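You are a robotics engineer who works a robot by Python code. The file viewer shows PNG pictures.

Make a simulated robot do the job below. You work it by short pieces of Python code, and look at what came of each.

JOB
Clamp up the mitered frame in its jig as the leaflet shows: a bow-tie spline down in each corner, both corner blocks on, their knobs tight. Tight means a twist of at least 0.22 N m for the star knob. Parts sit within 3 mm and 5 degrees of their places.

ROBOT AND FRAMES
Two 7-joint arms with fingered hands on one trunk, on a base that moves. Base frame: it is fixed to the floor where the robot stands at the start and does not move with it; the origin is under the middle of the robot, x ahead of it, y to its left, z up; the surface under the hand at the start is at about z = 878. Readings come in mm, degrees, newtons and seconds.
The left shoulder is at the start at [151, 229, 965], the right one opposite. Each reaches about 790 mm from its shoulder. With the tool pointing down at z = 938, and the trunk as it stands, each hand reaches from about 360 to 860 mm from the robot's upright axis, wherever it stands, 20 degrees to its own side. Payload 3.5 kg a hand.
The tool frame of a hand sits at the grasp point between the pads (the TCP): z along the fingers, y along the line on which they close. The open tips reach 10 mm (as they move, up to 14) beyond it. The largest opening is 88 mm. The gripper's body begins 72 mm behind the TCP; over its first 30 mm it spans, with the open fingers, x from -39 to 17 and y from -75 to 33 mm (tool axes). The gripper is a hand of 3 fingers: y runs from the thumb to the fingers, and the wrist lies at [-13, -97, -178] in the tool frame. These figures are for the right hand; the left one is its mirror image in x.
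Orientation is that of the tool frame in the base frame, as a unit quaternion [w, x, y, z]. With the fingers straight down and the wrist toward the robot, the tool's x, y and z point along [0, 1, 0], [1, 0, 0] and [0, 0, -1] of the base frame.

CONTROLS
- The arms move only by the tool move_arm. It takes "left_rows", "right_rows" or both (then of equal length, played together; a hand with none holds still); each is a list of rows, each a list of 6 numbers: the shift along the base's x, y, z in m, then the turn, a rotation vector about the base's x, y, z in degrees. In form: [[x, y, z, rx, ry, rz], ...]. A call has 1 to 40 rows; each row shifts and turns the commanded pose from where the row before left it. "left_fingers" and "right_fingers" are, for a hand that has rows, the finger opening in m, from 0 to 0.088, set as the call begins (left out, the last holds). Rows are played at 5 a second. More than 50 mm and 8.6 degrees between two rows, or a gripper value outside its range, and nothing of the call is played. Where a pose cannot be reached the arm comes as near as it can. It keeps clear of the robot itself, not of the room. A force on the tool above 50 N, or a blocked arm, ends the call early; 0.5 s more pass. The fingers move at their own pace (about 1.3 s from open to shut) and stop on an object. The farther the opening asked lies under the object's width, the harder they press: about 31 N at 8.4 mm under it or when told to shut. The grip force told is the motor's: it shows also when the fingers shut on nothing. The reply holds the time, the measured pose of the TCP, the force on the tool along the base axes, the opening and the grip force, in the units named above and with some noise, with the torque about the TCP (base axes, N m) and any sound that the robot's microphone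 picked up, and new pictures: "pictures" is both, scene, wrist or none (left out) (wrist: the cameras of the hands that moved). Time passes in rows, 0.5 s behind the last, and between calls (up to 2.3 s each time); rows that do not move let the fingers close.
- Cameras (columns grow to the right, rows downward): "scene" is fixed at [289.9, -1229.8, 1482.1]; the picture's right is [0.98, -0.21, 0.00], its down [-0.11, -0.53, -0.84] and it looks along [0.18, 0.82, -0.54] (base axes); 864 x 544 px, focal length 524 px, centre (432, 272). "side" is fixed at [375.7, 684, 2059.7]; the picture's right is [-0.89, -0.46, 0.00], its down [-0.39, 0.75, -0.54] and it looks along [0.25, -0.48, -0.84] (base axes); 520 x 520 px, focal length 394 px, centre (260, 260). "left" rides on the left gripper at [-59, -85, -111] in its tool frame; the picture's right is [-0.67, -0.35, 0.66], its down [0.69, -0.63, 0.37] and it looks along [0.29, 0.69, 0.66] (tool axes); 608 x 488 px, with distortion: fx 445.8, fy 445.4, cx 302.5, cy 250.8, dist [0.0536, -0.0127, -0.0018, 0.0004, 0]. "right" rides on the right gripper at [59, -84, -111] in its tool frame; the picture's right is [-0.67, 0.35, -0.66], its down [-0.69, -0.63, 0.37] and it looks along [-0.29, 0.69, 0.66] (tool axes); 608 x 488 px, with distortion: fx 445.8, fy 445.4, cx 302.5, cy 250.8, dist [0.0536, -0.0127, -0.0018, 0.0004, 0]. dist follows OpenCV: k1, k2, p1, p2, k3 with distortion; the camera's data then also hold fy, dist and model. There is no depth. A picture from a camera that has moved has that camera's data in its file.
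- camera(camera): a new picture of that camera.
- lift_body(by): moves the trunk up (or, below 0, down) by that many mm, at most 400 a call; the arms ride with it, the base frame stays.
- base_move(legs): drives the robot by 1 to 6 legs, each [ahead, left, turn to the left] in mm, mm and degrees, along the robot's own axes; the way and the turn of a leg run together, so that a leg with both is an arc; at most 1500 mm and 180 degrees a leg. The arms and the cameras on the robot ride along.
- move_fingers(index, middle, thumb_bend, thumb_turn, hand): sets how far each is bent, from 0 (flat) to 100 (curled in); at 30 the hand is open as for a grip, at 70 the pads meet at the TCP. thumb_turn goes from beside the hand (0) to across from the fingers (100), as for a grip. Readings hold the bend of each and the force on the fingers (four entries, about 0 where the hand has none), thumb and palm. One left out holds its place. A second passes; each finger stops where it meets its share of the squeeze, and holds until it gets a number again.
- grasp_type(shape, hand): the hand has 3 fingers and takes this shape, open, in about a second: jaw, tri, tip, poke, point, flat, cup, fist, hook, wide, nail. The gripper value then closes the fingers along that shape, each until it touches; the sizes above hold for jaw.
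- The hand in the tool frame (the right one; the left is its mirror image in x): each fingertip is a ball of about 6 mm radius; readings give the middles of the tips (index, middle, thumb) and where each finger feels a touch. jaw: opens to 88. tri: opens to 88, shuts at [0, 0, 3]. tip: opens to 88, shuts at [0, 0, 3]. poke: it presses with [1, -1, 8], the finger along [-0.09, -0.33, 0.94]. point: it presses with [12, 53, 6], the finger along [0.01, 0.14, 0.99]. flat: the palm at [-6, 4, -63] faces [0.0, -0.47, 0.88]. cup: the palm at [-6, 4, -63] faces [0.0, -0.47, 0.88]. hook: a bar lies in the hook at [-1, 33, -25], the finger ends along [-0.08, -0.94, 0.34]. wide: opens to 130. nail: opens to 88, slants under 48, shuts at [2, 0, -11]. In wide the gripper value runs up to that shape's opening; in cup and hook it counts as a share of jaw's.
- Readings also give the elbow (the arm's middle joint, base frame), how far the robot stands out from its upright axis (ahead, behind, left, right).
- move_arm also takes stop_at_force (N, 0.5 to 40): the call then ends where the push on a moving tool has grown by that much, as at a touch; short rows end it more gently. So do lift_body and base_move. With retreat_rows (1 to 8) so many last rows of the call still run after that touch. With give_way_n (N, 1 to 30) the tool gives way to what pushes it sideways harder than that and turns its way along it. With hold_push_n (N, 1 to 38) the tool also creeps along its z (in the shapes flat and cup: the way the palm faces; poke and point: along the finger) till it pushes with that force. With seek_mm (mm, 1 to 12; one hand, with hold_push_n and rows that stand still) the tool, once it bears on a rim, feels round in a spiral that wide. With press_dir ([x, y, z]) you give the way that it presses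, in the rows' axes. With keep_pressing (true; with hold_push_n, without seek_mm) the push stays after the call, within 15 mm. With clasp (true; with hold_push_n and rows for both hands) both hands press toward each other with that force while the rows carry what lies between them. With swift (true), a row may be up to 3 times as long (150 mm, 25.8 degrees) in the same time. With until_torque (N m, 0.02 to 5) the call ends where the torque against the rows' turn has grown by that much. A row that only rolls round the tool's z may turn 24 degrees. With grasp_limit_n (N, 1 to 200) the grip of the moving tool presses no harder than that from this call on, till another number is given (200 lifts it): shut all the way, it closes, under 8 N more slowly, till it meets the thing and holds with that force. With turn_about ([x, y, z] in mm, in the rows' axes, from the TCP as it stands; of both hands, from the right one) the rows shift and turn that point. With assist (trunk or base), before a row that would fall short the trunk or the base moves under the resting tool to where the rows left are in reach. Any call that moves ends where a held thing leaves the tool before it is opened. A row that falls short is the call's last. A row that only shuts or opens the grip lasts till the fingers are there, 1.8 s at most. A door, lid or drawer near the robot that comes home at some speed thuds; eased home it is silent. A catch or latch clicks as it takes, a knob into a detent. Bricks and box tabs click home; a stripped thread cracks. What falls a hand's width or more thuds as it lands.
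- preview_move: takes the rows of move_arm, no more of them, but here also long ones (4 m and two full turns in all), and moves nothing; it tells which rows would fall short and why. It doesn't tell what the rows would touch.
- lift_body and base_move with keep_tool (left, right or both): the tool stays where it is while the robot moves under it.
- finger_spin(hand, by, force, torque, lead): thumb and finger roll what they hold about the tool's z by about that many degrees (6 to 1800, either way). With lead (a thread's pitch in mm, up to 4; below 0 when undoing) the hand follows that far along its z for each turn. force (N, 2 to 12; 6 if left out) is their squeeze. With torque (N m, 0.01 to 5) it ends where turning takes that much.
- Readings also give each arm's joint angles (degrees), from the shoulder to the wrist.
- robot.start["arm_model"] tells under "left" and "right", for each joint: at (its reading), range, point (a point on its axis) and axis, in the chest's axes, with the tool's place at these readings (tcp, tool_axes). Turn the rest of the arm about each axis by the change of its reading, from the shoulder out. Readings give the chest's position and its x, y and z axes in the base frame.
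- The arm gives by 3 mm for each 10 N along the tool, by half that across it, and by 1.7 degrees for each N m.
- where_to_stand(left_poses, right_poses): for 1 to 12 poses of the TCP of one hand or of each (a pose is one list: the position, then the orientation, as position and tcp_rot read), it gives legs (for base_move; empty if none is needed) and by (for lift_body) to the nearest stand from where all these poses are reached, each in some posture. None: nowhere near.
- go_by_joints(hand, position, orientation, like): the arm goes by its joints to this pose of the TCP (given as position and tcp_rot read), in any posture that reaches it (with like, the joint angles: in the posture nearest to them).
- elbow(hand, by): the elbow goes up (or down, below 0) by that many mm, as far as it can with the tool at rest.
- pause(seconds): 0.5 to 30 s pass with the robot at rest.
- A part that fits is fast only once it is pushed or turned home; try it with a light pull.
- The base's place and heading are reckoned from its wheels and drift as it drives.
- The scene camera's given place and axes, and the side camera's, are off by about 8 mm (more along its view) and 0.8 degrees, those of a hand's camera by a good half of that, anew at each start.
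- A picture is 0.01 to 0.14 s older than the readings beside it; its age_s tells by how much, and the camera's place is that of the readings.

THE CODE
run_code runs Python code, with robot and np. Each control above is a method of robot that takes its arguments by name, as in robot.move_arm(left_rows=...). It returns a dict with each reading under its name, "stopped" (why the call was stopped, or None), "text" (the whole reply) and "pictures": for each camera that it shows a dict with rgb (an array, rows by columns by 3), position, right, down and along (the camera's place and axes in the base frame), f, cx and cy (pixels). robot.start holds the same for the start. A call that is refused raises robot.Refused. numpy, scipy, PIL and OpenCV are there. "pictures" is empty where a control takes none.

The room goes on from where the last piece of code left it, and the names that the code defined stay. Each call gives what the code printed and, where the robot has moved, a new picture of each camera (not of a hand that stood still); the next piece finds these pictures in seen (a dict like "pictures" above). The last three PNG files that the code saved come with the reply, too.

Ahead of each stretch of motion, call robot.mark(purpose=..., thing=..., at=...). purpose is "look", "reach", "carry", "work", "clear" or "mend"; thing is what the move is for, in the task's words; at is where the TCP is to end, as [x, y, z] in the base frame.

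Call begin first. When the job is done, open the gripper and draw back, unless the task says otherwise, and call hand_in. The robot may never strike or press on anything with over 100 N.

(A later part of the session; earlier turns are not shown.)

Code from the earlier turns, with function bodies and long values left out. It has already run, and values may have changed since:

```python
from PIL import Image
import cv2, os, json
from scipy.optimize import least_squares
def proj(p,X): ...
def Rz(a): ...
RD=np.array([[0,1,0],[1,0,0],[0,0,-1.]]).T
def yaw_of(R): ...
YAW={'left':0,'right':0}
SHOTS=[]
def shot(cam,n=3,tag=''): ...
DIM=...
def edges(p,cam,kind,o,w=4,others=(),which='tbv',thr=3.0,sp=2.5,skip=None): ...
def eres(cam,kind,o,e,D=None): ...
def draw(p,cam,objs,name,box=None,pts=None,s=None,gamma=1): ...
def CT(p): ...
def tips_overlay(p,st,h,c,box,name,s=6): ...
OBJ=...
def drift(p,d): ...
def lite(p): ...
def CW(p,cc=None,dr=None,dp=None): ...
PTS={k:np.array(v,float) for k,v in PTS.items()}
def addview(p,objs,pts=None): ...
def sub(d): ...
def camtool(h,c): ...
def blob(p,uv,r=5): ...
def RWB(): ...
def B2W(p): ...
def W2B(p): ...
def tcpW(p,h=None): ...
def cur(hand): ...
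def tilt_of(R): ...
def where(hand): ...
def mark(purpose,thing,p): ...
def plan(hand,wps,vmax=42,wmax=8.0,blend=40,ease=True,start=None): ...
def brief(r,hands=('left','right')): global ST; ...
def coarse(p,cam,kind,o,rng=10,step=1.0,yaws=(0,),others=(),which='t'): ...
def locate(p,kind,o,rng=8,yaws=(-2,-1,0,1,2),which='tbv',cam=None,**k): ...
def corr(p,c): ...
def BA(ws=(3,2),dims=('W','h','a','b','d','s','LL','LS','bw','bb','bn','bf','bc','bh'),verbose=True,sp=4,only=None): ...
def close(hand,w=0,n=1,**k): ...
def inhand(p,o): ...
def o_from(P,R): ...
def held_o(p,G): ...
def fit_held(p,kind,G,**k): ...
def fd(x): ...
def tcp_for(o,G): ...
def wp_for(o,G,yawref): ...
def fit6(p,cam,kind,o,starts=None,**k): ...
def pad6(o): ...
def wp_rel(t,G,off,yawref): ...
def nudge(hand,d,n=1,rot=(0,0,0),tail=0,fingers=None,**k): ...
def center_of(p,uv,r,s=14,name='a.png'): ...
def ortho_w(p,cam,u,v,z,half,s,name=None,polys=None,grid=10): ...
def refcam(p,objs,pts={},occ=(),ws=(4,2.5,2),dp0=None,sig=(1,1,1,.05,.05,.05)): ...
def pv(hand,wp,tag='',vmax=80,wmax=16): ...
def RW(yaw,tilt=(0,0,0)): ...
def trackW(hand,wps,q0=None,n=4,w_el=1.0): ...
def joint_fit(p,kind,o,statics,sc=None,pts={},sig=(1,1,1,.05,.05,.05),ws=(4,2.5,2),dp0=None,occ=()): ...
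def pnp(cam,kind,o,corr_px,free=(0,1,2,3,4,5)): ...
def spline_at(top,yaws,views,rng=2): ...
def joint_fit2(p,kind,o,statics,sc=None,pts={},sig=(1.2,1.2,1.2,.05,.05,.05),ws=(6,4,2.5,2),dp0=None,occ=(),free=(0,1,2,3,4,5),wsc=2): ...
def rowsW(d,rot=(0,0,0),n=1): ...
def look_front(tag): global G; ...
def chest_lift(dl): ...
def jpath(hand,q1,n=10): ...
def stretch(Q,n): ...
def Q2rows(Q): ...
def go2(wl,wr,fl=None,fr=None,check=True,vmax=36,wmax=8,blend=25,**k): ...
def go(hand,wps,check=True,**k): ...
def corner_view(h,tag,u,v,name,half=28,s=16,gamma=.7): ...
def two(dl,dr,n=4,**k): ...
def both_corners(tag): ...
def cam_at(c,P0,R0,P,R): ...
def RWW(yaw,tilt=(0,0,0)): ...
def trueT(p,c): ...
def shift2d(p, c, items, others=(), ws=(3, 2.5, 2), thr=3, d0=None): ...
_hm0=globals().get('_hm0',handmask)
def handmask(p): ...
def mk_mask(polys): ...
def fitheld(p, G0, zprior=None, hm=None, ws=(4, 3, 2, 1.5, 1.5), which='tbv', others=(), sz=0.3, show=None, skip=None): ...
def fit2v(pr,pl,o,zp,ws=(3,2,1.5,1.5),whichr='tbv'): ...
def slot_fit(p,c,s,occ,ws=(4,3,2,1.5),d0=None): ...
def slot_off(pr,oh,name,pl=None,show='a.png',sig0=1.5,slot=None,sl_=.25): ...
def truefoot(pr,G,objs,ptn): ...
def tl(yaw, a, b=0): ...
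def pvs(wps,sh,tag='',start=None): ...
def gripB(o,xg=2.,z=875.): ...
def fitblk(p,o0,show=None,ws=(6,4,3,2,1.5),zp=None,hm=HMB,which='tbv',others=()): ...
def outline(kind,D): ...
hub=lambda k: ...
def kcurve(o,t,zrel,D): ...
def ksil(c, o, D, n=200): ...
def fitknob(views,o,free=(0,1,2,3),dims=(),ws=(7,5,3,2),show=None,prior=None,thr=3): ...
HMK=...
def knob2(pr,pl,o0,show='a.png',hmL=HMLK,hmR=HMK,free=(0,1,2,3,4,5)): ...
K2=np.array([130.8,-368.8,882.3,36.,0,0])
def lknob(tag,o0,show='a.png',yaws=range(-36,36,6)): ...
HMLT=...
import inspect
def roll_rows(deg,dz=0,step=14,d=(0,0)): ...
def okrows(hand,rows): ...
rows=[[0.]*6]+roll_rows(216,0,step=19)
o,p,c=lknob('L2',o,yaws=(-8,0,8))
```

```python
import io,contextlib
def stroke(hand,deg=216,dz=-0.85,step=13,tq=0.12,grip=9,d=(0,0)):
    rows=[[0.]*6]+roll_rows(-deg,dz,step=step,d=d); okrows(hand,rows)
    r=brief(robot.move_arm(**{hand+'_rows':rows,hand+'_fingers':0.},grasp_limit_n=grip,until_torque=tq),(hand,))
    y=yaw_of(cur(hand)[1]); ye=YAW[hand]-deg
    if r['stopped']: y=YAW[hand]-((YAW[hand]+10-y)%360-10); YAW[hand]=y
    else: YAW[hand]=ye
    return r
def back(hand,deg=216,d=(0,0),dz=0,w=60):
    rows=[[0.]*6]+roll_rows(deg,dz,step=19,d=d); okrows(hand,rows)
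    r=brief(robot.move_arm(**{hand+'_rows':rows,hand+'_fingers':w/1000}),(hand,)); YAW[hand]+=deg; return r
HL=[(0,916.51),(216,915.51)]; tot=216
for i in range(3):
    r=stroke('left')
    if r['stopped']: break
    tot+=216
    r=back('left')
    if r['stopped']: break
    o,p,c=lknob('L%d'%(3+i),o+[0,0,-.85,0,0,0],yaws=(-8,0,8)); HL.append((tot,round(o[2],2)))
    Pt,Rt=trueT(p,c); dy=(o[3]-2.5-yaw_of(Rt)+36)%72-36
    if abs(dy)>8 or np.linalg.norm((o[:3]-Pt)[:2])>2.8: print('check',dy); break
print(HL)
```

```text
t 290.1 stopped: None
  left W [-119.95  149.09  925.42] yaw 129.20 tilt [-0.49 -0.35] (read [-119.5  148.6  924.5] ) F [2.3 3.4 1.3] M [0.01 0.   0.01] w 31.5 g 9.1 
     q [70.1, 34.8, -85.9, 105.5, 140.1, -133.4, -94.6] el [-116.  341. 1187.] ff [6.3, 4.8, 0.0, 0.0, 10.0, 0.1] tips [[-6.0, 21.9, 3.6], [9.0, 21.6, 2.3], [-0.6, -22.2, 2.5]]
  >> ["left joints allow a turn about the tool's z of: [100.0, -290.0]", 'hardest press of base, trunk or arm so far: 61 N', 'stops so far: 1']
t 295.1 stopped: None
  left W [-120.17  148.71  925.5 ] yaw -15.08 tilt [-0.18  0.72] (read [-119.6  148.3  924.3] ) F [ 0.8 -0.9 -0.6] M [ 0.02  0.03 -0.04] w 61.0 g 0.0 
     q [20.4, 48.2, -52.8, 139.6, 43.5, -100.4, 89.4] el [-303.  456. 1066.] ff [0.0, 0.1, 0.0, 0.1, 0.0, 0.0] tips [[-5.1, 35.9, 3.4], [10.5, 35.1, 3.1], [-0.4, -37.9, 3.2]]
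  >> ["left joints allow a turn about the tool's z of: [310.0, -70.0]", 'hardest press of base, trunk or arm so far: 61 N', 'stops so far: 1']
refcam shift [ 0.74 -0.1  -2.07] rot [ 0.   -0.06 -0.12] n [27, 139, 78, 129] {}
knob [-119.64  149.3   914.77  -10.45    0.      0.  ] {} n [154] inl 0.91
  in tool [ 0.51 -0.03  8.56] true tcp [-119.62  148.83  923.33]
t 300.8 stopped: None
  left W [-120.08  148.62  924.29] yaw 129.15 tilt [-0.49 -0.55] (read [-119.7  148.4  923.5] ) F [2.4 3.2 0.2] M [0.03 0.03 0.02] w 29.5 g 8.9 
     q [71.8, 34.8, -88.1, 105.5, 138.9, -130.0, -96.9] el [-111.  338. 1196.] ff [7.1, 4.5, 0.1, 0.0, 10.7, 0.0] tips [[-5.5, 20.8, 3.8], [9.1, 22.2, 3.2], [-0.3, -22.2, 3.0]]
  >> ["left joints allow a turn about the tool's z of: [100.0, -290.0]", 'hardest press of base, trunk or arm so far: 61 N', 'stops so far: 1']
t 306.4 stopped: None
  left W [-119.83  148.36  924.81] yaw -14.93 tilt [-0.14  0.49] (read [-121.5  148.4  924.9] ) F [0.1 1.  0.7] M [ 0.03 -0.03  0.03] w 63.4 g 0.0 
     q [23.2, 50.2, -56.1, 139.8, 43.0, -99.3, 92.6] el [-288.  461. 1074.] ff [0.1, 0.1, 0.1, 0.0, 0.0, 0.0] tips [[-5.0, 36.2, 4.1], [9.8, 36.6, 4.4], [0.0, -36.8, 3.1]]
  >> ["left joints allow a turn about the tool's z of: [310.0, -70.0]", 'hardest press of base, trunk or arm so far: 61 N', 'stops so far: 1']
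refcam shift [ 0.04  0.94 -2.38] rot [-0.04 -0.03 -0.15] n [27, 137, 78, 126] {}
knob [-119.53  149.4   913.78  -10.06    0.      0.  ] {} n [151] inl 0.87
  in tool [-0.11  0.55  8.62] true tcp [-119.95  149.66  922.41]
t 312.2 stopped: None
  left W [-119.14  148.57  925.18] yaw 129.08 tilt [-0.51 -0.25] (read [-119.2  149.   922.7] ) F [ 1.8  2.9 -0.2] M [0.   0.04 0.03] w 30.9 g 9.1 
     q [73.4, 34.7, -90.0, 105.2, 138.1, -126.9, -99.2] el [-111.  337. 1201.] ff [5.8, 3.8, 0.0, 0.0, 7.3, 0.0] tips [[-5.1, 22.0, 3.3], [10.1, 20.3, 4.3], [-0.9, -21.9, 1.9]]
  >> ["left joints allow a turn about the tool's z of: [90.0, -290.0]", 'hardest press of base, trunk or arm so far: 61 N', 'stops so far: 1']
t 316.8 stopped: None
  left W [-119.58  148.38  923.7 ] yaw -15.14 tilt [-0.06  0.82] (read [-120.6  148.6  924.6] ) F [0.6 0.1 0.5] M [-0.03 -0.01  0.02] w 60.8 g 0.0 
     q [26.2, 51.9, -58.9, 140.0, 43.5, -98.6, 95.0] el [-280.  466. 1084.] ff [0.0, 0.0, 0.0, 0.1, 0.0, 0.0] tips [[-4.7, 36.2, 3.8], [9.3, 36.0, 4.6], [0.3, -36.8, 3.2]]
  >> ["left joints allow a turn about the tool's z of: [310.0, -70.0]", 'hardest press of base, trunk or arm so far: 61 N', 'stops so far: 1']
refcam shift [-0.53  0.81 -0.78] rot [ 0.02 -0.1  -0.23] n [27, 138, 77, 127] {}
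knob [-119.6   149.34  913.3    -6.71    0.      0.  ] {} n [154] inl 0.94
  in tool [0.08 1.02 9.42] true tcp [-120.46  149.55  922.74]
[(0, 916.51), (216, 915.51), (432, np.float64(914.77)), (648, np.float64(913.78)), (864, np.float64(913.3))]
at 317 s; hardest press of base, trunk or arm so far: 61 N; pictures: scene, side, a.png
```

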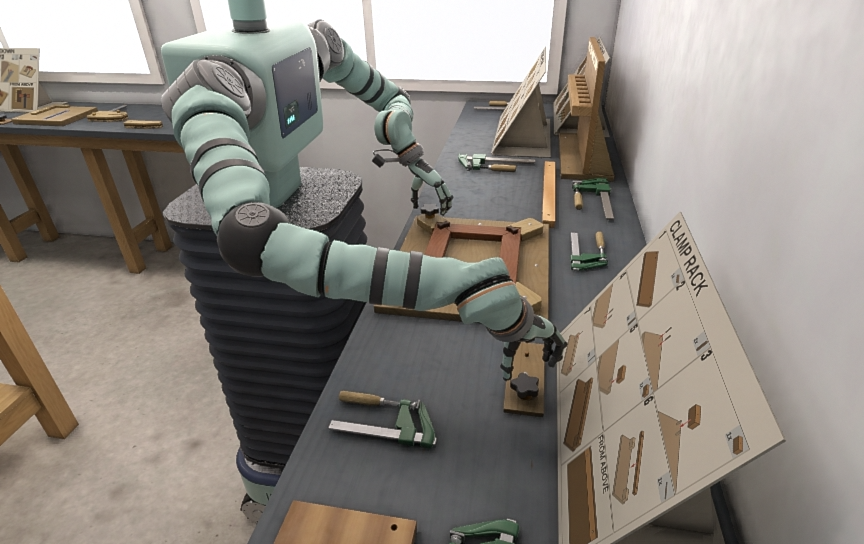

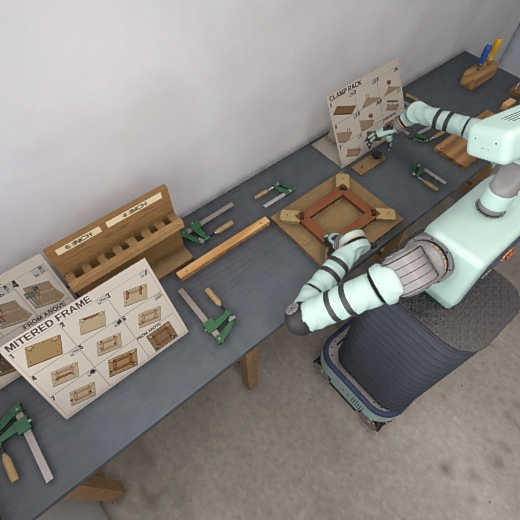

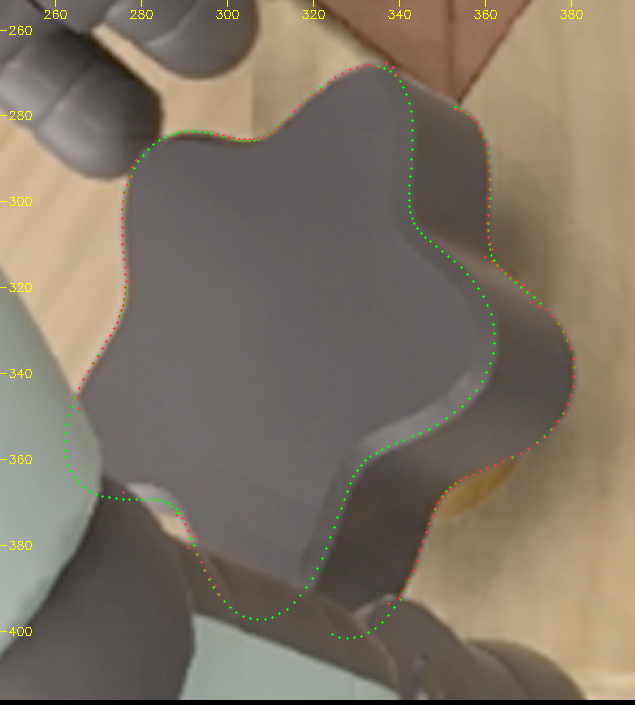

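```python
for i in range(4):
    r=stroke('left',dz=-0.8,step=13 if o[2]>912.2 else 11)
    if r['stopped']: break
    tot+=216
    if abs(np.array(r['left_torque'])[2])>0.1: print('torque'); break
    r=back('left')
    if r['stopped']: break
    o,p,c=lknob('L%d'%(6+i),o+[0,0,-.75,0,0,0],yaws=(-8,0,8)); HL.append((tot,round(float(o[2]),2)))
    Pt,Rt=trueT(p,c); dy=(o[3]-2.5-yaw_of(Rt)+36)%72-36
    if abs(dy)>9 or np.linalg.norm((o[:3]-Pt)[:2])>2.8: print('check',dy); break
print(HL,YAW)
```

```text
t 322.2 stopped: None
  left W [-119.7   149.51  923.27] yaw 129.01 tilt [-0.15 -0.36] (read [-119.8  148.3  922.1] ) F [2.9 3.7 0.6] M [ 0.03 -0.03  0.05] w 31.4 g 9.4 
     q [74.8, 34.7, -91.6, 105.4, 137.8, -125.0, -100.2] el [-108.  335. 1204.] ff [7.0, 3.8, 0.0, 0.2, 7.4, 0.1] tips [[-5.2, 21.2, 3.3], [9.7, 23.4, 2.8], [-0.6, -23.5, 2.0]]
  >> ["left joints allow a turn about the tool's z of: [100.0, -290.0]", 'hardest press of base, trunk or arm so far: 61 N', 'stops so far: 1']
t 327.7 stopped: None
  left W [-119.64  149.66  923.24] yaw -15.23 tilt [0.07 0.85] (read [-121.9  148.4  922.5] ) F [-0.3  0.2 -0.5] M [-0.05 -0.    0.  ] w 61.3 g 0.0 
     q [28.4, 52.9, -61.5, 139.9, 43.3, -97.9, 97.0] el [-274.  466. 1090.] ff [0.1, 0.0, 0.1, 0.1, 0.0, 0.1] tips [[-4.3, 35.8, 4.3], [10.6, 35.6, 3.5], [-0.1, -37.1, 2.8]]
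  >> ["left joints allow a turn about the tool's z of: [310.0, -70.0]", 'hardest press of base, trunk or arm so far: 61 N', 'stops so far: 1']
refcam shift [-0.45 -0.2  -1.75] rot [-0.02 -0.07 -0.27] n [28, 139, 77, 127] {}
knob [-119.7   149.48  912.61   -5.37    0.      0.  ] {} n [151] inl 0.95
  in tool [-0.26  0.96  8.76] true tcp [-120.42  149.97  921.38]
t 333.5 stopped: None
  left W [-119.22  149.22  922.34] yaw 129.24 tilt [-0.4  -0.08] (read [-118.8  149.3  920.9] ) F [1.8 2.6 0.2] M [-0.03 -0.03  0.04] w 32.1 g 8.9 
     q [75.9, 34.7, -93.0, 104.9, 137.4, -122.6, -102.3] el [-107.  330. 1210.] ff [7.3, 3.6, 0.1, 0.0, 7.2, 0.0] tips [[-4.8, 21.5, 2.6], [8.4, 22.6, 3.4], [0.2, -22.7, 2.0]]
  >> ["left joints allow a turn about the tool's z of: [100.0, -290.0]", 'hardest press of base, trunk or arm so far: 61 N', 'stops so far: 1']
t 338.2 stopped: None
  left W [-119.99  149.73  920.66] yaw -15.04 tilt [-0.19  0.74] (read [-119.4  149.5  920.7] ) F [ 0.2 -0.4  0.1] M [-0.01  0.02  0.  ] w 61.4 g 0.0 
     q [29.9, 53.7, -63.7, 139.5, 42.2, -96.5, 98.5] el [-270.  471. 1101.] ff [0.1, 0.0, 0.0, 0.0, 0.0, 0.0] tips [[-5.1, 35.8, 3.6], [9.0, 36.0, 2.5], [-0.9, -37.4, 2.7]]
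  >> ["left joints allow a turn about the tool's z of: [310.0, -70.0]", 'hardest press of base, trunk or arm so far: 61 N', 'stops so far: 1']
refcam shift [-0.03 -0.64 -0.94] rot [-0.   -0.07 -0.22] n [27, 139, 75, 122] {}
knob [-119.61  149.4   911.81   -4.04    0.      0.  ] {} n [144] inl 0.94
  in tool [0.15 0.79 7.79] true tcp [-120.31  149.48  919.6 ]
t 344.6 stopped: None
  left W [-118.39  149.17  920.79] yaw 129.03 tilt [-0.53 -0.24] (read [-120.6  148.7  920.9] ) F [1.8 3.2 0. ] M [0.04 0.07 0.02] w 33.0 g 9.2 
     q [77.6, 34.4, -95.1, 104.8, 136.5, -119.5, -104.2] el [-104.  328. 1219.] ff [7.2, 1.7, 0.0, 0.1, 7.3, 0.0] tips [[-6.1, 20.7, 3.5], [10.7, 25.0, 3.0], [-0.1, -22.0, 2.4]]
  >> ["left joints allow a turn about the tool's z of: [100.0, -290.0]", 'hardest press of base, trunk or arm so far: 61 N', 'stops so far: 1']
t 349.2 stopped: None
  left W [-119.59  147.53  919.88] yaw -15.12 tilt [0.04 1.06] (read [-121.1  147.   920. ] ) F [ 0.1 -0.3 -0.9] M [ 0.03  0.01 -0.01] w 59.5 g 0.1 
     q [33.2, 54.5, -66.6, 139.6, 43.0, -96.4, 101.0] el [-260.  467. 1106.] ff [0.0, 0.0, 0.1, 0.0, 0.0, 0.0] tips [[-5.2, 36.0, 3.3], [9.9, 36.2, 3.1], [-0.3, -36.9, 2.1]]
  >> ["left joints allow a turn about the tool's z of: [320.0, -70.0]", 'hardest press of base, trunk or arm so far: 61 N', 'stops so far: 1']
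refcam shift [-0.03  0.62 -0.71] rot [ 0.   -0.07 -0.16] n [26, 139, 75, 123] {}
knob [-119.59  149.32  911.05   -3.79    0.      0.  ] {} n [149] inl 0.93
  in tool [0.98 0.17 8.  ] true tcp [-119.85  148.42  919.05]
t 355.2 stopped: stopped in row 20 (left hand): the torque grew by the amount asked; the commanded pose is now the measured one
  left W [-118.8   148.51  920.87] yaw 161.70 tilt [-0.2  -0.54] (read [-118.9  149.3  920.4] ) F [-0.3  1.4  0.2] M [-0.   -0.02  0.13] w 32.3 g 8.9 
     q [77.3, 40.0, -94.8, 101.4, 141.1, -103.5, -94.4] el [-112.  354. 1228.] ff [6.3, 4.7, 0.0, 0.1, 9.1, 0.1] tips [[-6.6, 21.4, 2.6], [9.6, 23.7, 3.2], [-1.0, -22.1, 2.5]]
  >> ["left joints allow a turn about the tool's z of: [130.0, -110.0]", 'hardest press of base, trunk or arm so far: 61 N', 'stops so far: 1', 'stopped in row 20 (left hand): the torque grew by the amount asked; the commanded pose is now the measured one']
[(0, 916.51), (216, 915.51), (432, np.float64(914.77)), (648, np.float64(913.78)), (864, np.float64(913.3)), (1080, 912.61), (1296, 911.81), (1512, 911.05)] {'left': np.float64(-198.29629125531815), 'right': 38.5}
at 355 s; hardest press of base, trunk or arm so far: 61 N; pictures: scene, left, side, a.png
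```

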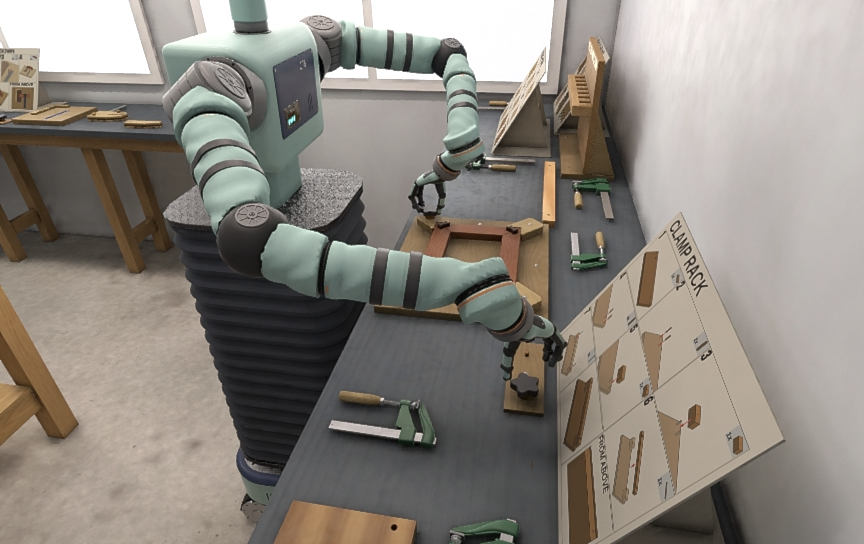

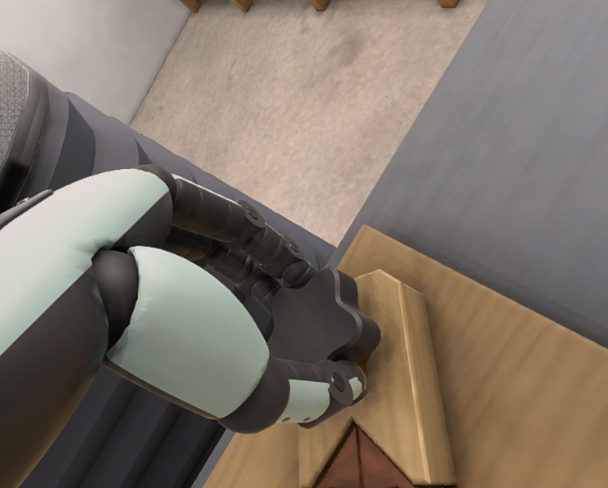

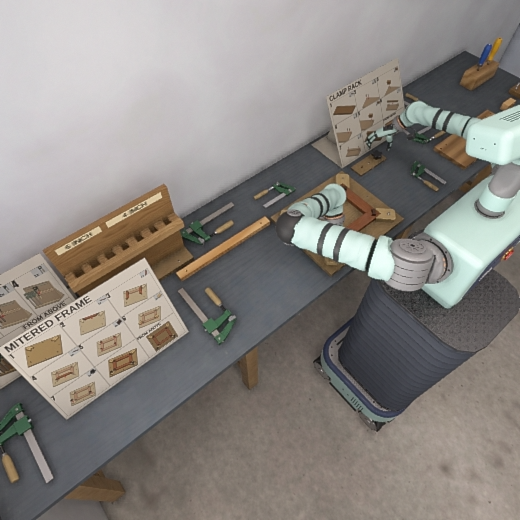

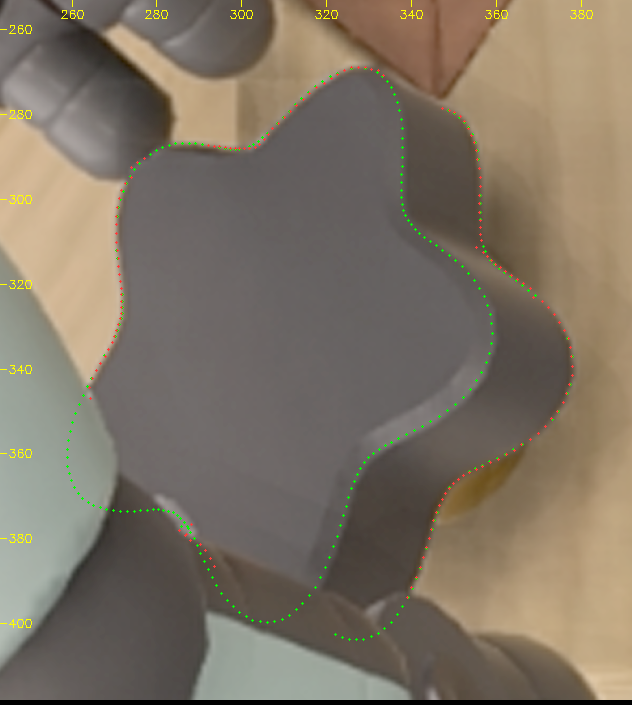

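```python
mark('work','left star knob: tighten',[-120,150,920])
rows=[[0.]*6]+rowsW((0,0,0),(0,0,-54),18); okrows('left',rows)
r=brief(robot.move_arm(left_rows=rows,left_fingers=0.,grasp_limit_n=20,until_torque=0.2),('left',))
print(r['text'])
```

```text
t 360.0 stopped: stopped in row 12 (left hand): the torque grew by the amount asked; the commanded pose is now the measured one
  left W [-119.3   149.61  920.17] yaw 131.21 tilt [-0.09 -0.03] (read [-119.   149.3  919.1] ) F [1.4 1.8 0. ] M [0.04 0.01 0.28] w 29.8 g 20.4 
     q [79.9, 34.4, -97.4, 104.3, 137.2, -115.8, -105.3] el [-100.  328. 1227.] ff [13.1, 11.3, 0.0, 0.0, 20.2, 0.1] tips [[-5.3, 20.3, 3.1], [9.6, 23.7, 3.2], [-0.4, -21.3, 2.7]]
  >> ["left joints allow a turn about the tool's z of: [100.0, -140.0]", 'hardest press of base, trunk or arm so far: 61 N', 'stops so far: 1', 'stopped in row 12 (left hand): the torque grew by the amount asked; the commanded pose is now the measured one']
time: 360.0
left_position: [511.1, -112.2, 918.4]
left_tcp_rot: [0.0, -0.157, 0.988, -0.002]
left_ft_force: [2.0, 1.1, 0.0]
left_torque: [0.04, -0.01, 0.28]
left_width: 29.8
left_grasp_force: 20.4
left_shape: jaw
left_bend: [57.0, 54.0, 55.0, 100.0]
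left_finger forces: [13.1, 11.3, 0.0, 0.0, 20.2, 0.1]
left_fingertips: [[-5.3, 20.3, 3.1], [9.6, 23.7, 3.2], [-0.4, -21.3, 2.7]]
left_touch: [[-3.6, 17.7, 2.7], [7.6, 22.0, 3.1], [0.5, -18.2, 1.7]]
left_joint angles: [79.9, 34.4, -97.4, 104.3, 137.2, -115.8, -105.3]
left_elbow: [599.0, 44.8, 1226.5]
right_position: [537.4, -686.1, 925.0]
right_tcp_rot: [-0.005, 0.609, 0.793, -0.002]
right_ft_force: [-0.8, -0.3, 1.2]
right_torque: [0.01, 0.02, -0.01]
right_width: 63.9
right_grasp_force: 0.1
right_shape: jaw
right_bend: [42.0, 42.0, 41.0, 99.0]
right_finger forces: [0.0, 0.0, 0.0, 0.1, 0.1, 0.0]
right_fingertips: [[5.3, 37.2, 4.2], [-9.5, 36.6, 4.1], [-0.6, -37.4, 2.9]]
right_joint angles: [43.1, 60.4, -43.6, 66.0, 111.3, -57.8, -23.6]
right_elbow: [179.3, -627.7, 1164.5]
left joints allow a turn about the tool's z of: [100.0, -140.0]
trunk travel left (down, up): [-333.0, 121.0]
robot x, y, heading: [173.5, -115.1, -22.7]
stands out: [617.0, 246.0, 375.0, 539.0]
chest position: [158.4, -111.0, 1258.1]
chest axes: [[0.9207, -0.3878, -0.0437], [0.3882, 0.9216, 0.0009], [0.0399, -0.0178, 0.999]]
hardest press of base, trunk or arm so far: 61 N
stops so far: 1
stopped in row 12 (left hand): the torque grew by the amount asked; the commanded pose is now the measured one
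at 360 s; hardest press of base, trunk or arm so far: 61 N; pictures: scene, left, side
```

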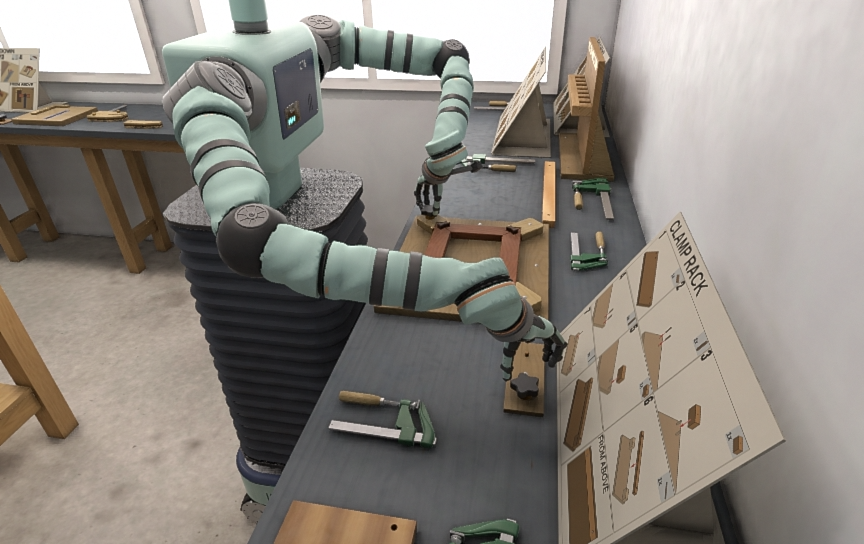

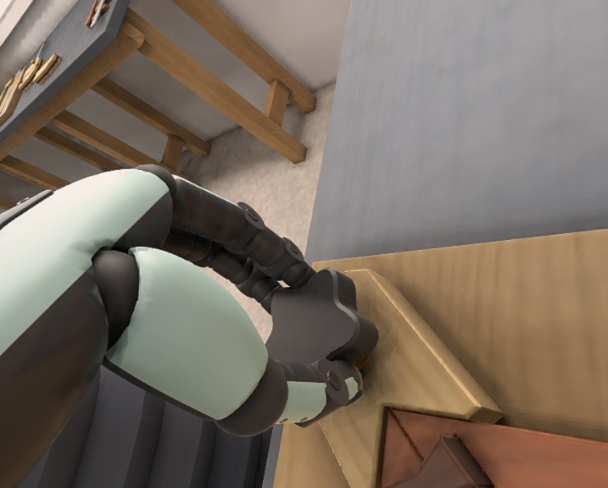

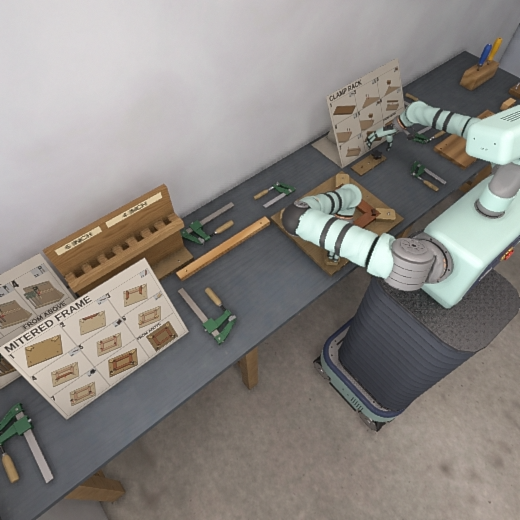

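```python
YAW['left']=-228.8
rows=rowsW((0,0,0),(0,0,-15),5)+[[0.]*6]*2; okrows('left',rows)
r=brief(robot.move_arm(left_rows=rows,until_torque=0.2),('left',))
YAW['left']=-243.8
r=robot.camera(camera='left'); print(r['text'][:600])
```

```text
t 362.2 stopped: None
  left W [-119.32  148.65  919.27] yaw 116.51 tilt [-0.11 -0.18] (read [-119.4  148.9  919.1] ) F [4.4 1.1 2.1] M [0.03 0.02 0.44] w 29.9 g 20.2 
     q [80.6, 32.7, -98.6, 107.6, 133.4, -120.5, -110.4] el [ -97.  318. 1226.] ff [13.2, 11.9, 0.1, 0.0, 21.8, 0.0] tips [[-5.3, 20.3, 3.1], [9.6, 23.7, 3.2], [-0.5, -20.8, 2.4]]
  >> ["left joints allow a turn about the tool's z of: [90.0, -160.0]", 'hardest press of base, trunk or arm so far: 61 N', 'stops so far: 1']
taken
at 362 s; hardest press of base, trunk or arm so far: 61 N; pictures: scene, left, side
```

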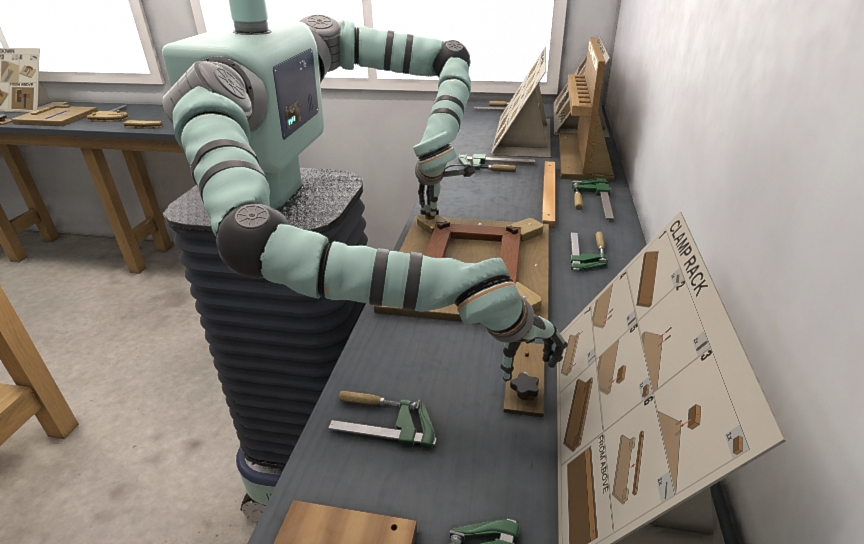

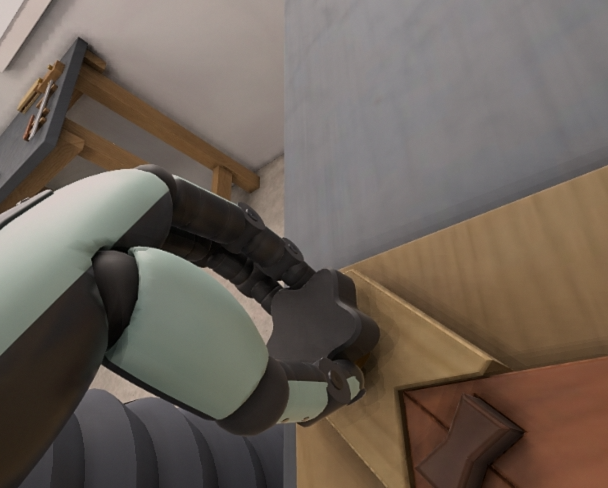

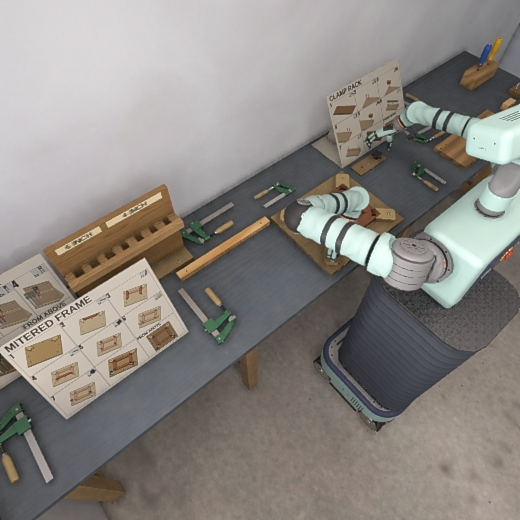

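```python
p=shot('left',2,'Ltight'); c=CW(p); P,R=tcpW(p)
def cam_at(c,P,R,P2,R2):
    M=R2@R.T; d=dict(c); d['position']=P2+M@(c['position']-P)
    for k in('right','down','along'): d[k]=M@c[k]
    return d
RDW=Rz(-yaw_of(R))@R
for P2,y in [((-80,120,965),-120),((-80,120,965),-105),((-80,120,965),-135),((-100,130,960),-110),((-100,130,960),-125),((-60,130,975),-129)]:
    c2=cam_at(c,P,R,np.array(P2,float),Rz(y)@RD)
    uv=proj(c2,np.array([[-120,-150,908.],[-120,-150,935],[-80,-110,905],[-140,0,878]]))
    print(P2,y,np.round(uv).tolist(),[bool(HMLT[int(np.clip(v,0,487)),int(np.clip(u,0,607))]) for u,v in uv], np.linalg.norm(c2['position']-[-120,-150,908]).round())
```

```text
(-80, 120, 965) -120 [[173.0, 203.0], [146.0, 189.0], [176.0, 254.0], [314.0, 222.0]] [True, True, True, False] 417.0
(-80, 120, 965) -105 [[216.0, 135.0], [190.0, 117.0], [211.0, 190.0], [350.0, 187.0]] [False, False, True, False] 410.0
(-80, 120, 965) -135 [[138.0, 276.0], [108.0, 265.0], [148.0, 324.0], [285.0, 262.0]] [True, True, True, True] 419.0
(-100, 130, 960) -110 [[181.0, 172.0], [154.0, 156.0], [177.0, 226.0], [309.0, 216.0]] [True, False, True, False] 420.0
(-100, 130, 960) -125 [[142.0, 244.0], [113.0, 232.0], [146.0, 296.0], [279.0, 257.0]] [True, True, True, True] 424.0
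(-60, 130, 975) -129 [[164.0, 229.0], [137.0, 217.0], [172.0, 275.0], [303.0, 224.0]] [True, True, True, False] 435.0
at 362 s; hardest press of base, trunk or arm so far: 61 N; pictures: none, as the robot has not moved
```

```python
P2=np.array([-95,135,968.])
c2=cam_at(c,P,R,P2,Rz(-97)@RD); print(np.round(proj(c2,np.array([[-120,-150,908.],[-120,-150,935],[-80,-110,905],[-140,0,878]]))))
mark('clear','left star knob',P2)
rows,Q=plan('left',[(np.array([-119.5,149,950]),-236),(P2,-97)],vmax=30,wmax=8.4,blend=12)
rows=[[0.]*6]+rows; okrows('left',rows); print(len(rows)); print(np.round(Q[:8],1))
r=brief(robot.move_arm(left_rows=rows,left_fingers=0.062),('left',)); YAW['left']=-97
```

```text
[[229. 110.]
 [205.  92.]
 [220. 167.]
 [349. 181.]]
21
[[-119.3  148.6  919.3 -243.5   -0.1   -0.2    0. ]
 [-119.4  148.8  929.8 -240.9   -0.1   -0.1    0. ]
 [-118.9  148.6  943.6 -234.6   -0.    -0.     0. ]
 [-117.6  147.9  947.7 -226.4   -0.    -0.     0. ]
 [-116.3  147.1  950.4 -218.3   -0.    -0.     0. ]
 [-114.9  146.4  952.4 -210.1   -0.    -0.     0. ]
 [-113.5  145.6  954.  -202.    -0.    -0.     0. ]
 [-112.1  144.8  955.3 -193.9   -0.    -0.     0. ]]
t 367.9 stopped: None
  left W [-92.8  137.06 969.03] yaw -97.69 tilt [ 0.17 -0.05] (read [-94. 136. 969.] ) F [ 0.1  0.  -1.3] M [-0.02 -0.01  0.01] w 64.0 g 0.1 
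     q [79.4, 66.7, -97.1, 121.1, 117.2, -37.9, -35.9] el [-177.  464. 1282.] ff [0.0, 0.0, 0.0, 0.0, 0.0, 0.0] tips [[-5.6, 35.6, 3.9], [8.7, 36.3, 2.9], [-0.1, -37.8, 3.5]]
  >> ["left joints allow a turn about the tool's z of: [230.0, -10.0]", 'hardest press of base, trunk or arm so far: 61 N', 'stops so far: 1']
at 368 s; hardest press of base, trunk or arm so far: 61 N; pictures: scene, left, side
```

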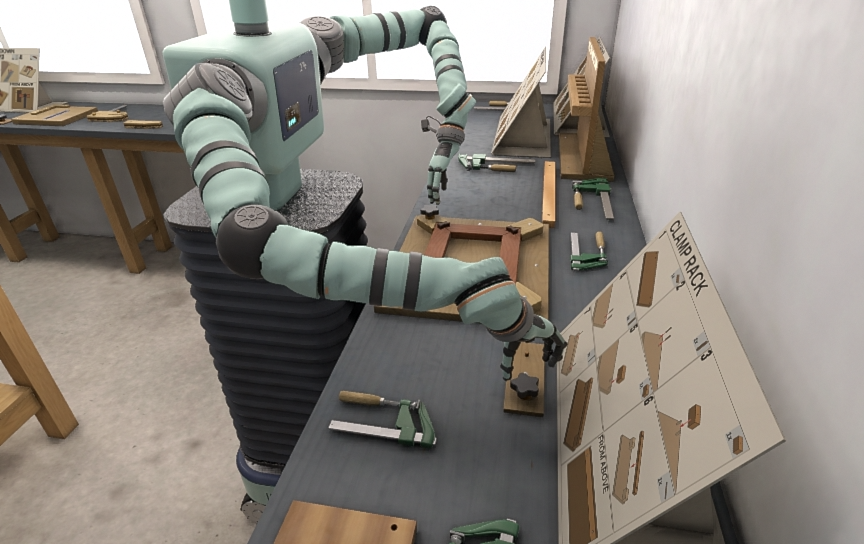

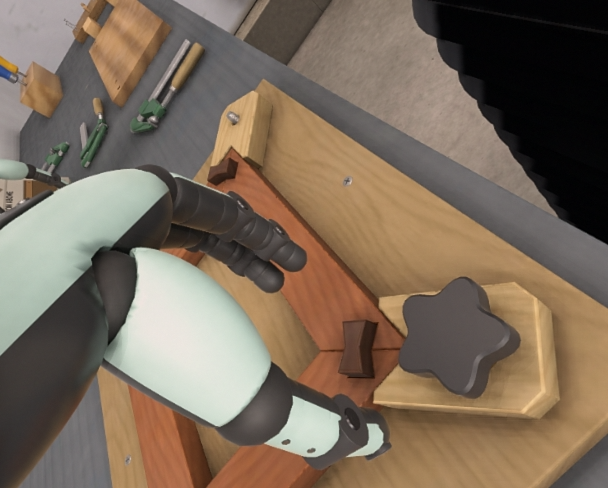

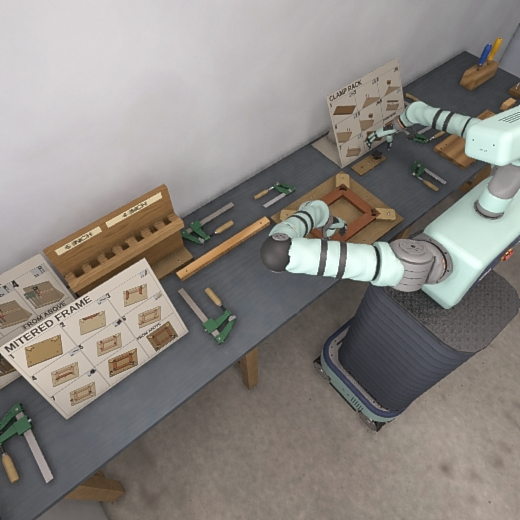

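```python
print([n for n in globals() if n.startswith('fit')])
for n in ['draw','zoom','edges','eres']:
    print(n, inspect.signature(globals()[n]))
pl=shot('left',4,'Lview'); pl['hm']=_hm0(pl)
KLf=np.array([-119.7,149.5,910.2,0,0,0.])
c=refcam(pl,['J','RL','RF','CR'],{'SF':blob(pl,proj(CW(pl),PTS['SF']),6)},occ=[('K',KLf),OBJ['Q3'],OBJ['Q4'],OBJ['CL']],ws=(7,5,3,2),sig=(1.5,1.5,1.5,.05,.05,.05))
best=None
for dy in range(-36,36,6):
    with contextlib.redirect_stdout(io.StringIO()) as f: oo=fitknob([(pl,c)],KLf+[0,0,0,dy,0,0],free=(2,3),ws=(5,3,2))
    sc=float(f.getvalue().split('inl')[1])
    if best is None or sc>best[0]: best=(sc,oo)
KLf=fitknob([(pl,c)],best[1],ws=(3,2,1.5),prior={0:.3,1:.3})
def fitobj(p,c,kind,o,free=(0,1,3),others=(),ws=(5,3,2)):
    o=np.array(o,float).copy(); free=list(free)
    for w in ws:
        e=edges(p,c,kind,o,w=w,others=list(others),thr=4,which='tv')
        def f(x):
            oo=o.copy(); oo[free]=x; return eres(c,kind,oo,e)
        sl=least_squares(f,o[free],loss='cauchy',f_scale=max(.5,w/4)); o[free]=sl.x
    print(kind,np.round(o,2),len(e),'inl %.2f'%np.mean(np.abs(sl.fun)<.8)); return o
oc=fitobj(pl,c,*OBJ['CL'],others=[('K',KLf),OBJ['RL'],OBJ['RF']])
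pr=shot('right',4,'K2hover2'); pr['hm']=_hm0(pr)
K2=fitknob([(pr,CW(pr))],K2,ws=(6,4,3,2),show='a.png')
P,R=tcpW(pr); print(P,yaw_of(R),tilt_of(R),'in tool',R.T@(K2[:3]-P))
```

```text
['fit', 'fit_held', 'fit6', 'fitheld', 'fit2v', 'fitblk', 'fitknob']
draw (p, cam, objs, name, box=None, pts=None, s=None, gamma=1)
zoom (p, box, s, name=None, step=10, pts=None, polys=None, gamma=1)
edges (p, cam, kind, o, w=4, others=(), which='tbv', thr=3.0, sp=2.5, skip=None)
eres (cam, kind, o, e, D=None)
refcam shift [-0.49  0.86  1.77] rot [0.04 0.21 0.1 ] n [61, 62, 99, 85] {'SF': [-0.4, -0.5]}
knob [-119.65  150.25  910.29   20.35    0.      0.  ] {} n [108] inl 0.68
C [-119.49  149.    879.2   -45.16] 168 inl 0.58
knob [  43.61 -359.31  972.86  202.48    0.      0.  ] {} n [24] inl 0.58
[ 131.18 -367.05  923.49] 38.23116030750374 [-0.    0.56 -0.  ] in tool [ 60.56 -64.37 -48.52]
at 368 s; hardest press of base, trunk or arm so far: 61 N; pictures: a.png
```

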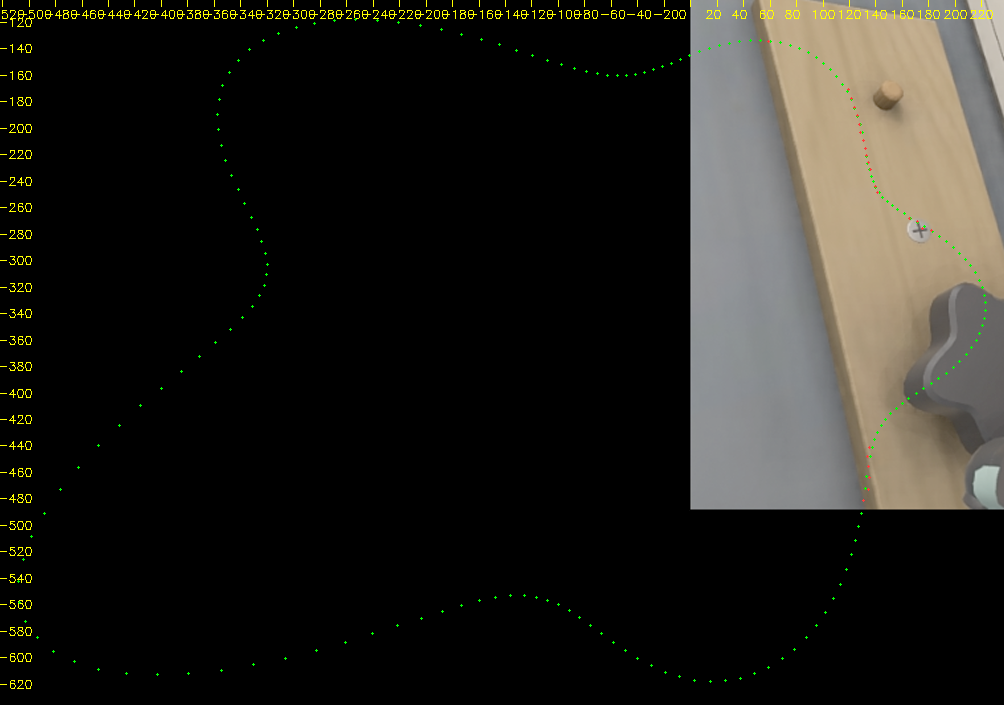

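```python
K2=np.array([130.8,-368.8,882.3,36,0,0.])
old=[s for s in SHOTS if s['tag']=='K2hover'][-1]
im=pr['rgb'].copy(); 
hm=old.get('hm'); print(hm is None)
if hm is not None: im[hm]=(im[hm]*0.5+np.array([120,0,0])).astype(np.uint8)
uv=proj(CW(pr),kcurve(K2,np.arange(100)*np.pi/50,11,DIM))
for q in uv: cv2.circle(im,(int(q[0]),int(q[1])),1,(0,255,0),-1)
Image.fromarray(im).resize((1216,976)).save('b.png')
if hm is not None:
    pr['hm']=hm
    K2=fitknob([(pr,CW(pr))],K2,ws=(6,4,3,2),show='a.png',prior={2:1.5})
    P,R=tcpW(pr); print(P,yaw_of(R),tilt_of(R),'in tool',R.T@(K2[:3]-P))
```

```text
True
at 368 s; hardest press of base, trunk or arm so far: 61 N; pictures: b.png
```

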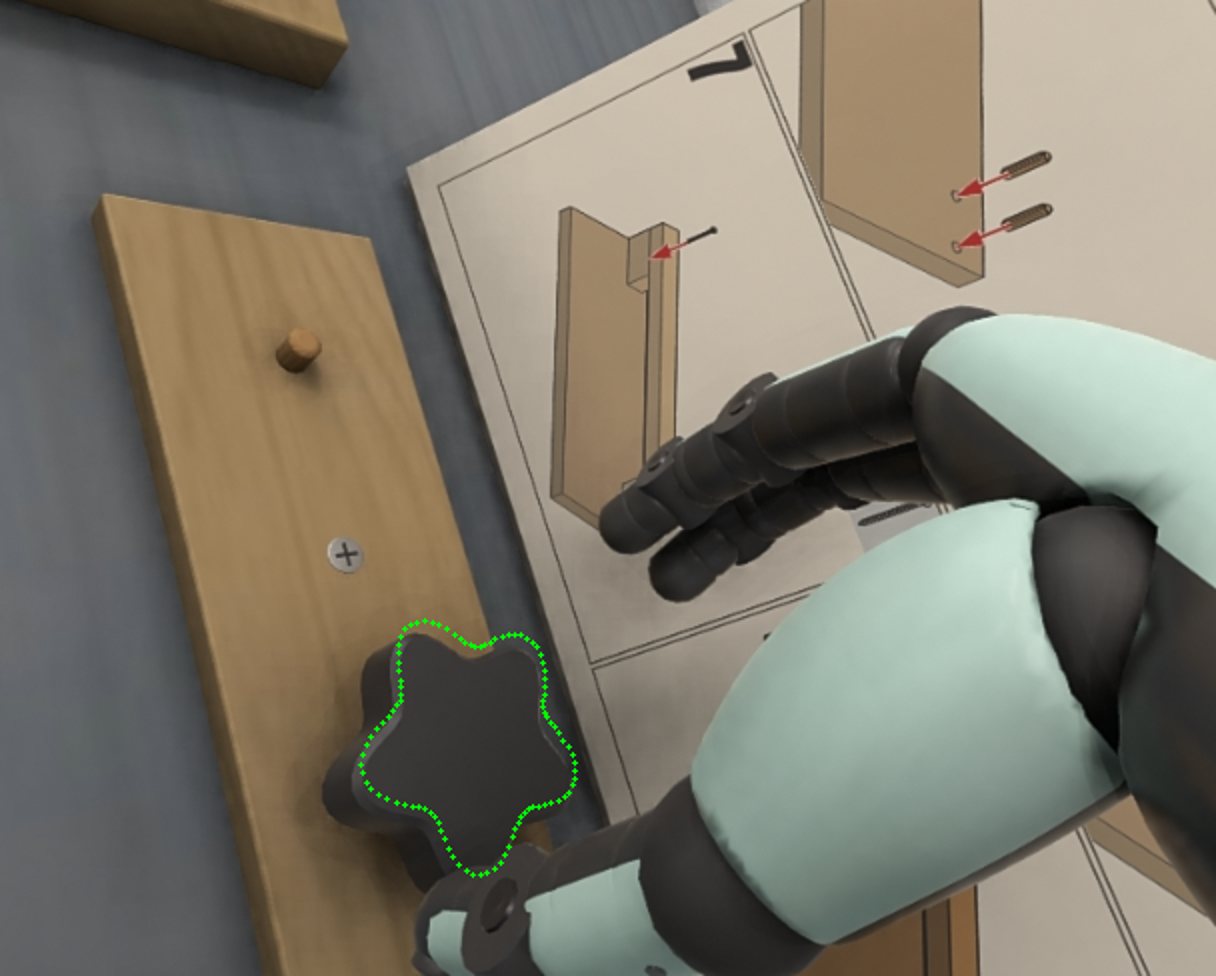

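```python
HMR2=mk_mask([[(200,487),(203,445),(232,430),(256,418),(315,404),(345,380),(400,380),(400,487)]])
pr['hm']=HMR2
Ka=fitknob([(pr,CW(pr))],K2+[-1.5,-1.5,0,0,0,0],ws=(6,4,3,2),prior={2:.05})
P,R=tcpW(pr); print('in tool',R.T@(Ka[:3]-P))
Kb=fitknob([(pr,CW(pr))],Ka,ws=(4,3,2,1.5),show='a.png')
print(P,yaw_of(R),tilt_of(R),'in tool',R.T@(Kb[:3]-P))
old['hm']=HMR2; Kc=fitknob([(old,CW(old))],Kb,ws=(6,4,3,2,1.5)); Po,Ro=tcpW(old); print(Po,Ro.T@(Kc[:3]-Po))
print([cur('right')[0] for i in range(4)])
```

```text
knob [ 128.49 -370.62  882.29   35.79    0.      0.  ] {} n [178] inl 0.83
in tool [-1.38 -4.   41.23]
knob [ 128.8  -370.62  881.66   35.63    0.      0.  ] {} n [177] inl 0.92
[ 131.18 -367.05  923.49] 38.23116030750374 [-0.    0.56 -0.  ] in tool [-1.58 -3.76 41.85]
knob [ 129.6  -370.88  882.92   35.79    0.      0.  ] {} n [178] inl 0.84
[ 131.84 -367.4   924.72] [-1.58 -3.55 41.82]
[array([ 131.18, -367.05,  923.49]), array([ 131.18, -367.05,  923.49]), array([ 131.18, -367.05,  923.49]), array([ 131.18, -367.05,  923.49])]
at 368 s; hardest press of base, trunk or arm so far: 61 N; pictures: a.png
```

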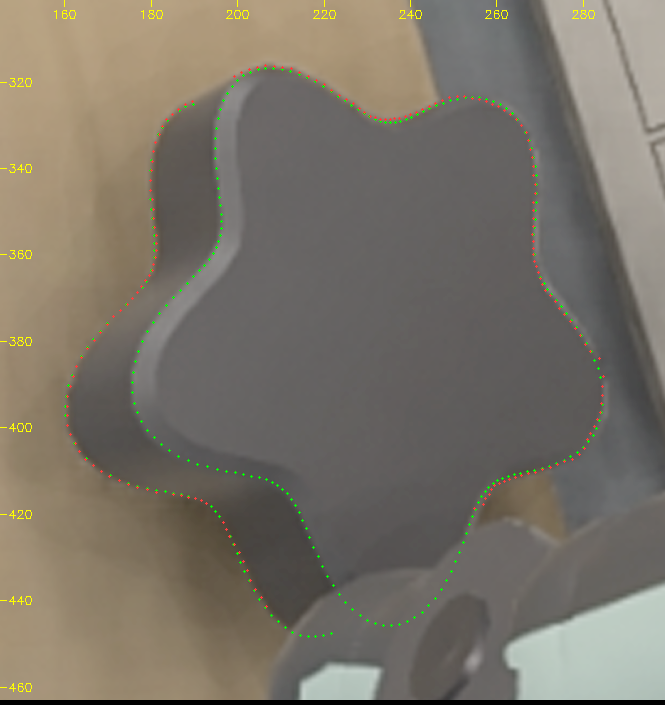

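```python
K2=Kb.copy()
d=R@(np.array([-1.58,-3.7,41.85])-np.array([-0.5,-1.7,8.6])); print(d)
mark('reach','right star knob',P+d)
YAW['right']=38.2
r=go('right',[(P+d,38.3)],vmax=14,stop_at_force=None) if False else go('right',[(P+d,38.3)],vmax=14)
pr=shot('right',4,'K2at'); pr['hm']=HMK
P,R=tcpW(pr)
Kd=fitknob([(pr,CW(pr))],np.r_[P+R@[-0.5,-1.7,8.6],35.7,0,0],ws=(7,5,3,2),show='a.png'); print('in tool',R.T@(Kd[:3]-P))
```

```text
[ -1.23  -2.09 -33.24]
t 369.2 stopped: None
  right W [ 131.99 -367.64  891.77] yaw 38.33 tilt [0.25 0.03] (read [ 131.3 -367.5  892. ] ) F [ 0.4 -0.1 -0.5] M [-0.03 -0.    0.05] w 63.9 g 0.0 
     q [41.2, 57.3, -42.8, 62.2, 110.7, -55.5, -28.3] el [-219. -444. 1142.] ff [0.1, 0.0, 0.1, 0.0, 0.0, 0.0] tips [[5.3, 37.2, 4.2], [-9.5, 36.6, 4.1], [-0.6, -37.4, 2.9]]
  >> ["right joints allow a turn about the tool's z of: [150.0, -30.0]", 'hardest press of base, trunk or arm so far: 61 N', 'stops so far: 1']
knob [ 130.72 -370.12  883.37   36.1     0.      0.  ] {} n [105] inl 0.83
in tool [-1.19 -2.56  8.39]
at 369 s; hardest press of base, trunk or arm so far: 61 N; pictures: scene, right, side, a.png
```

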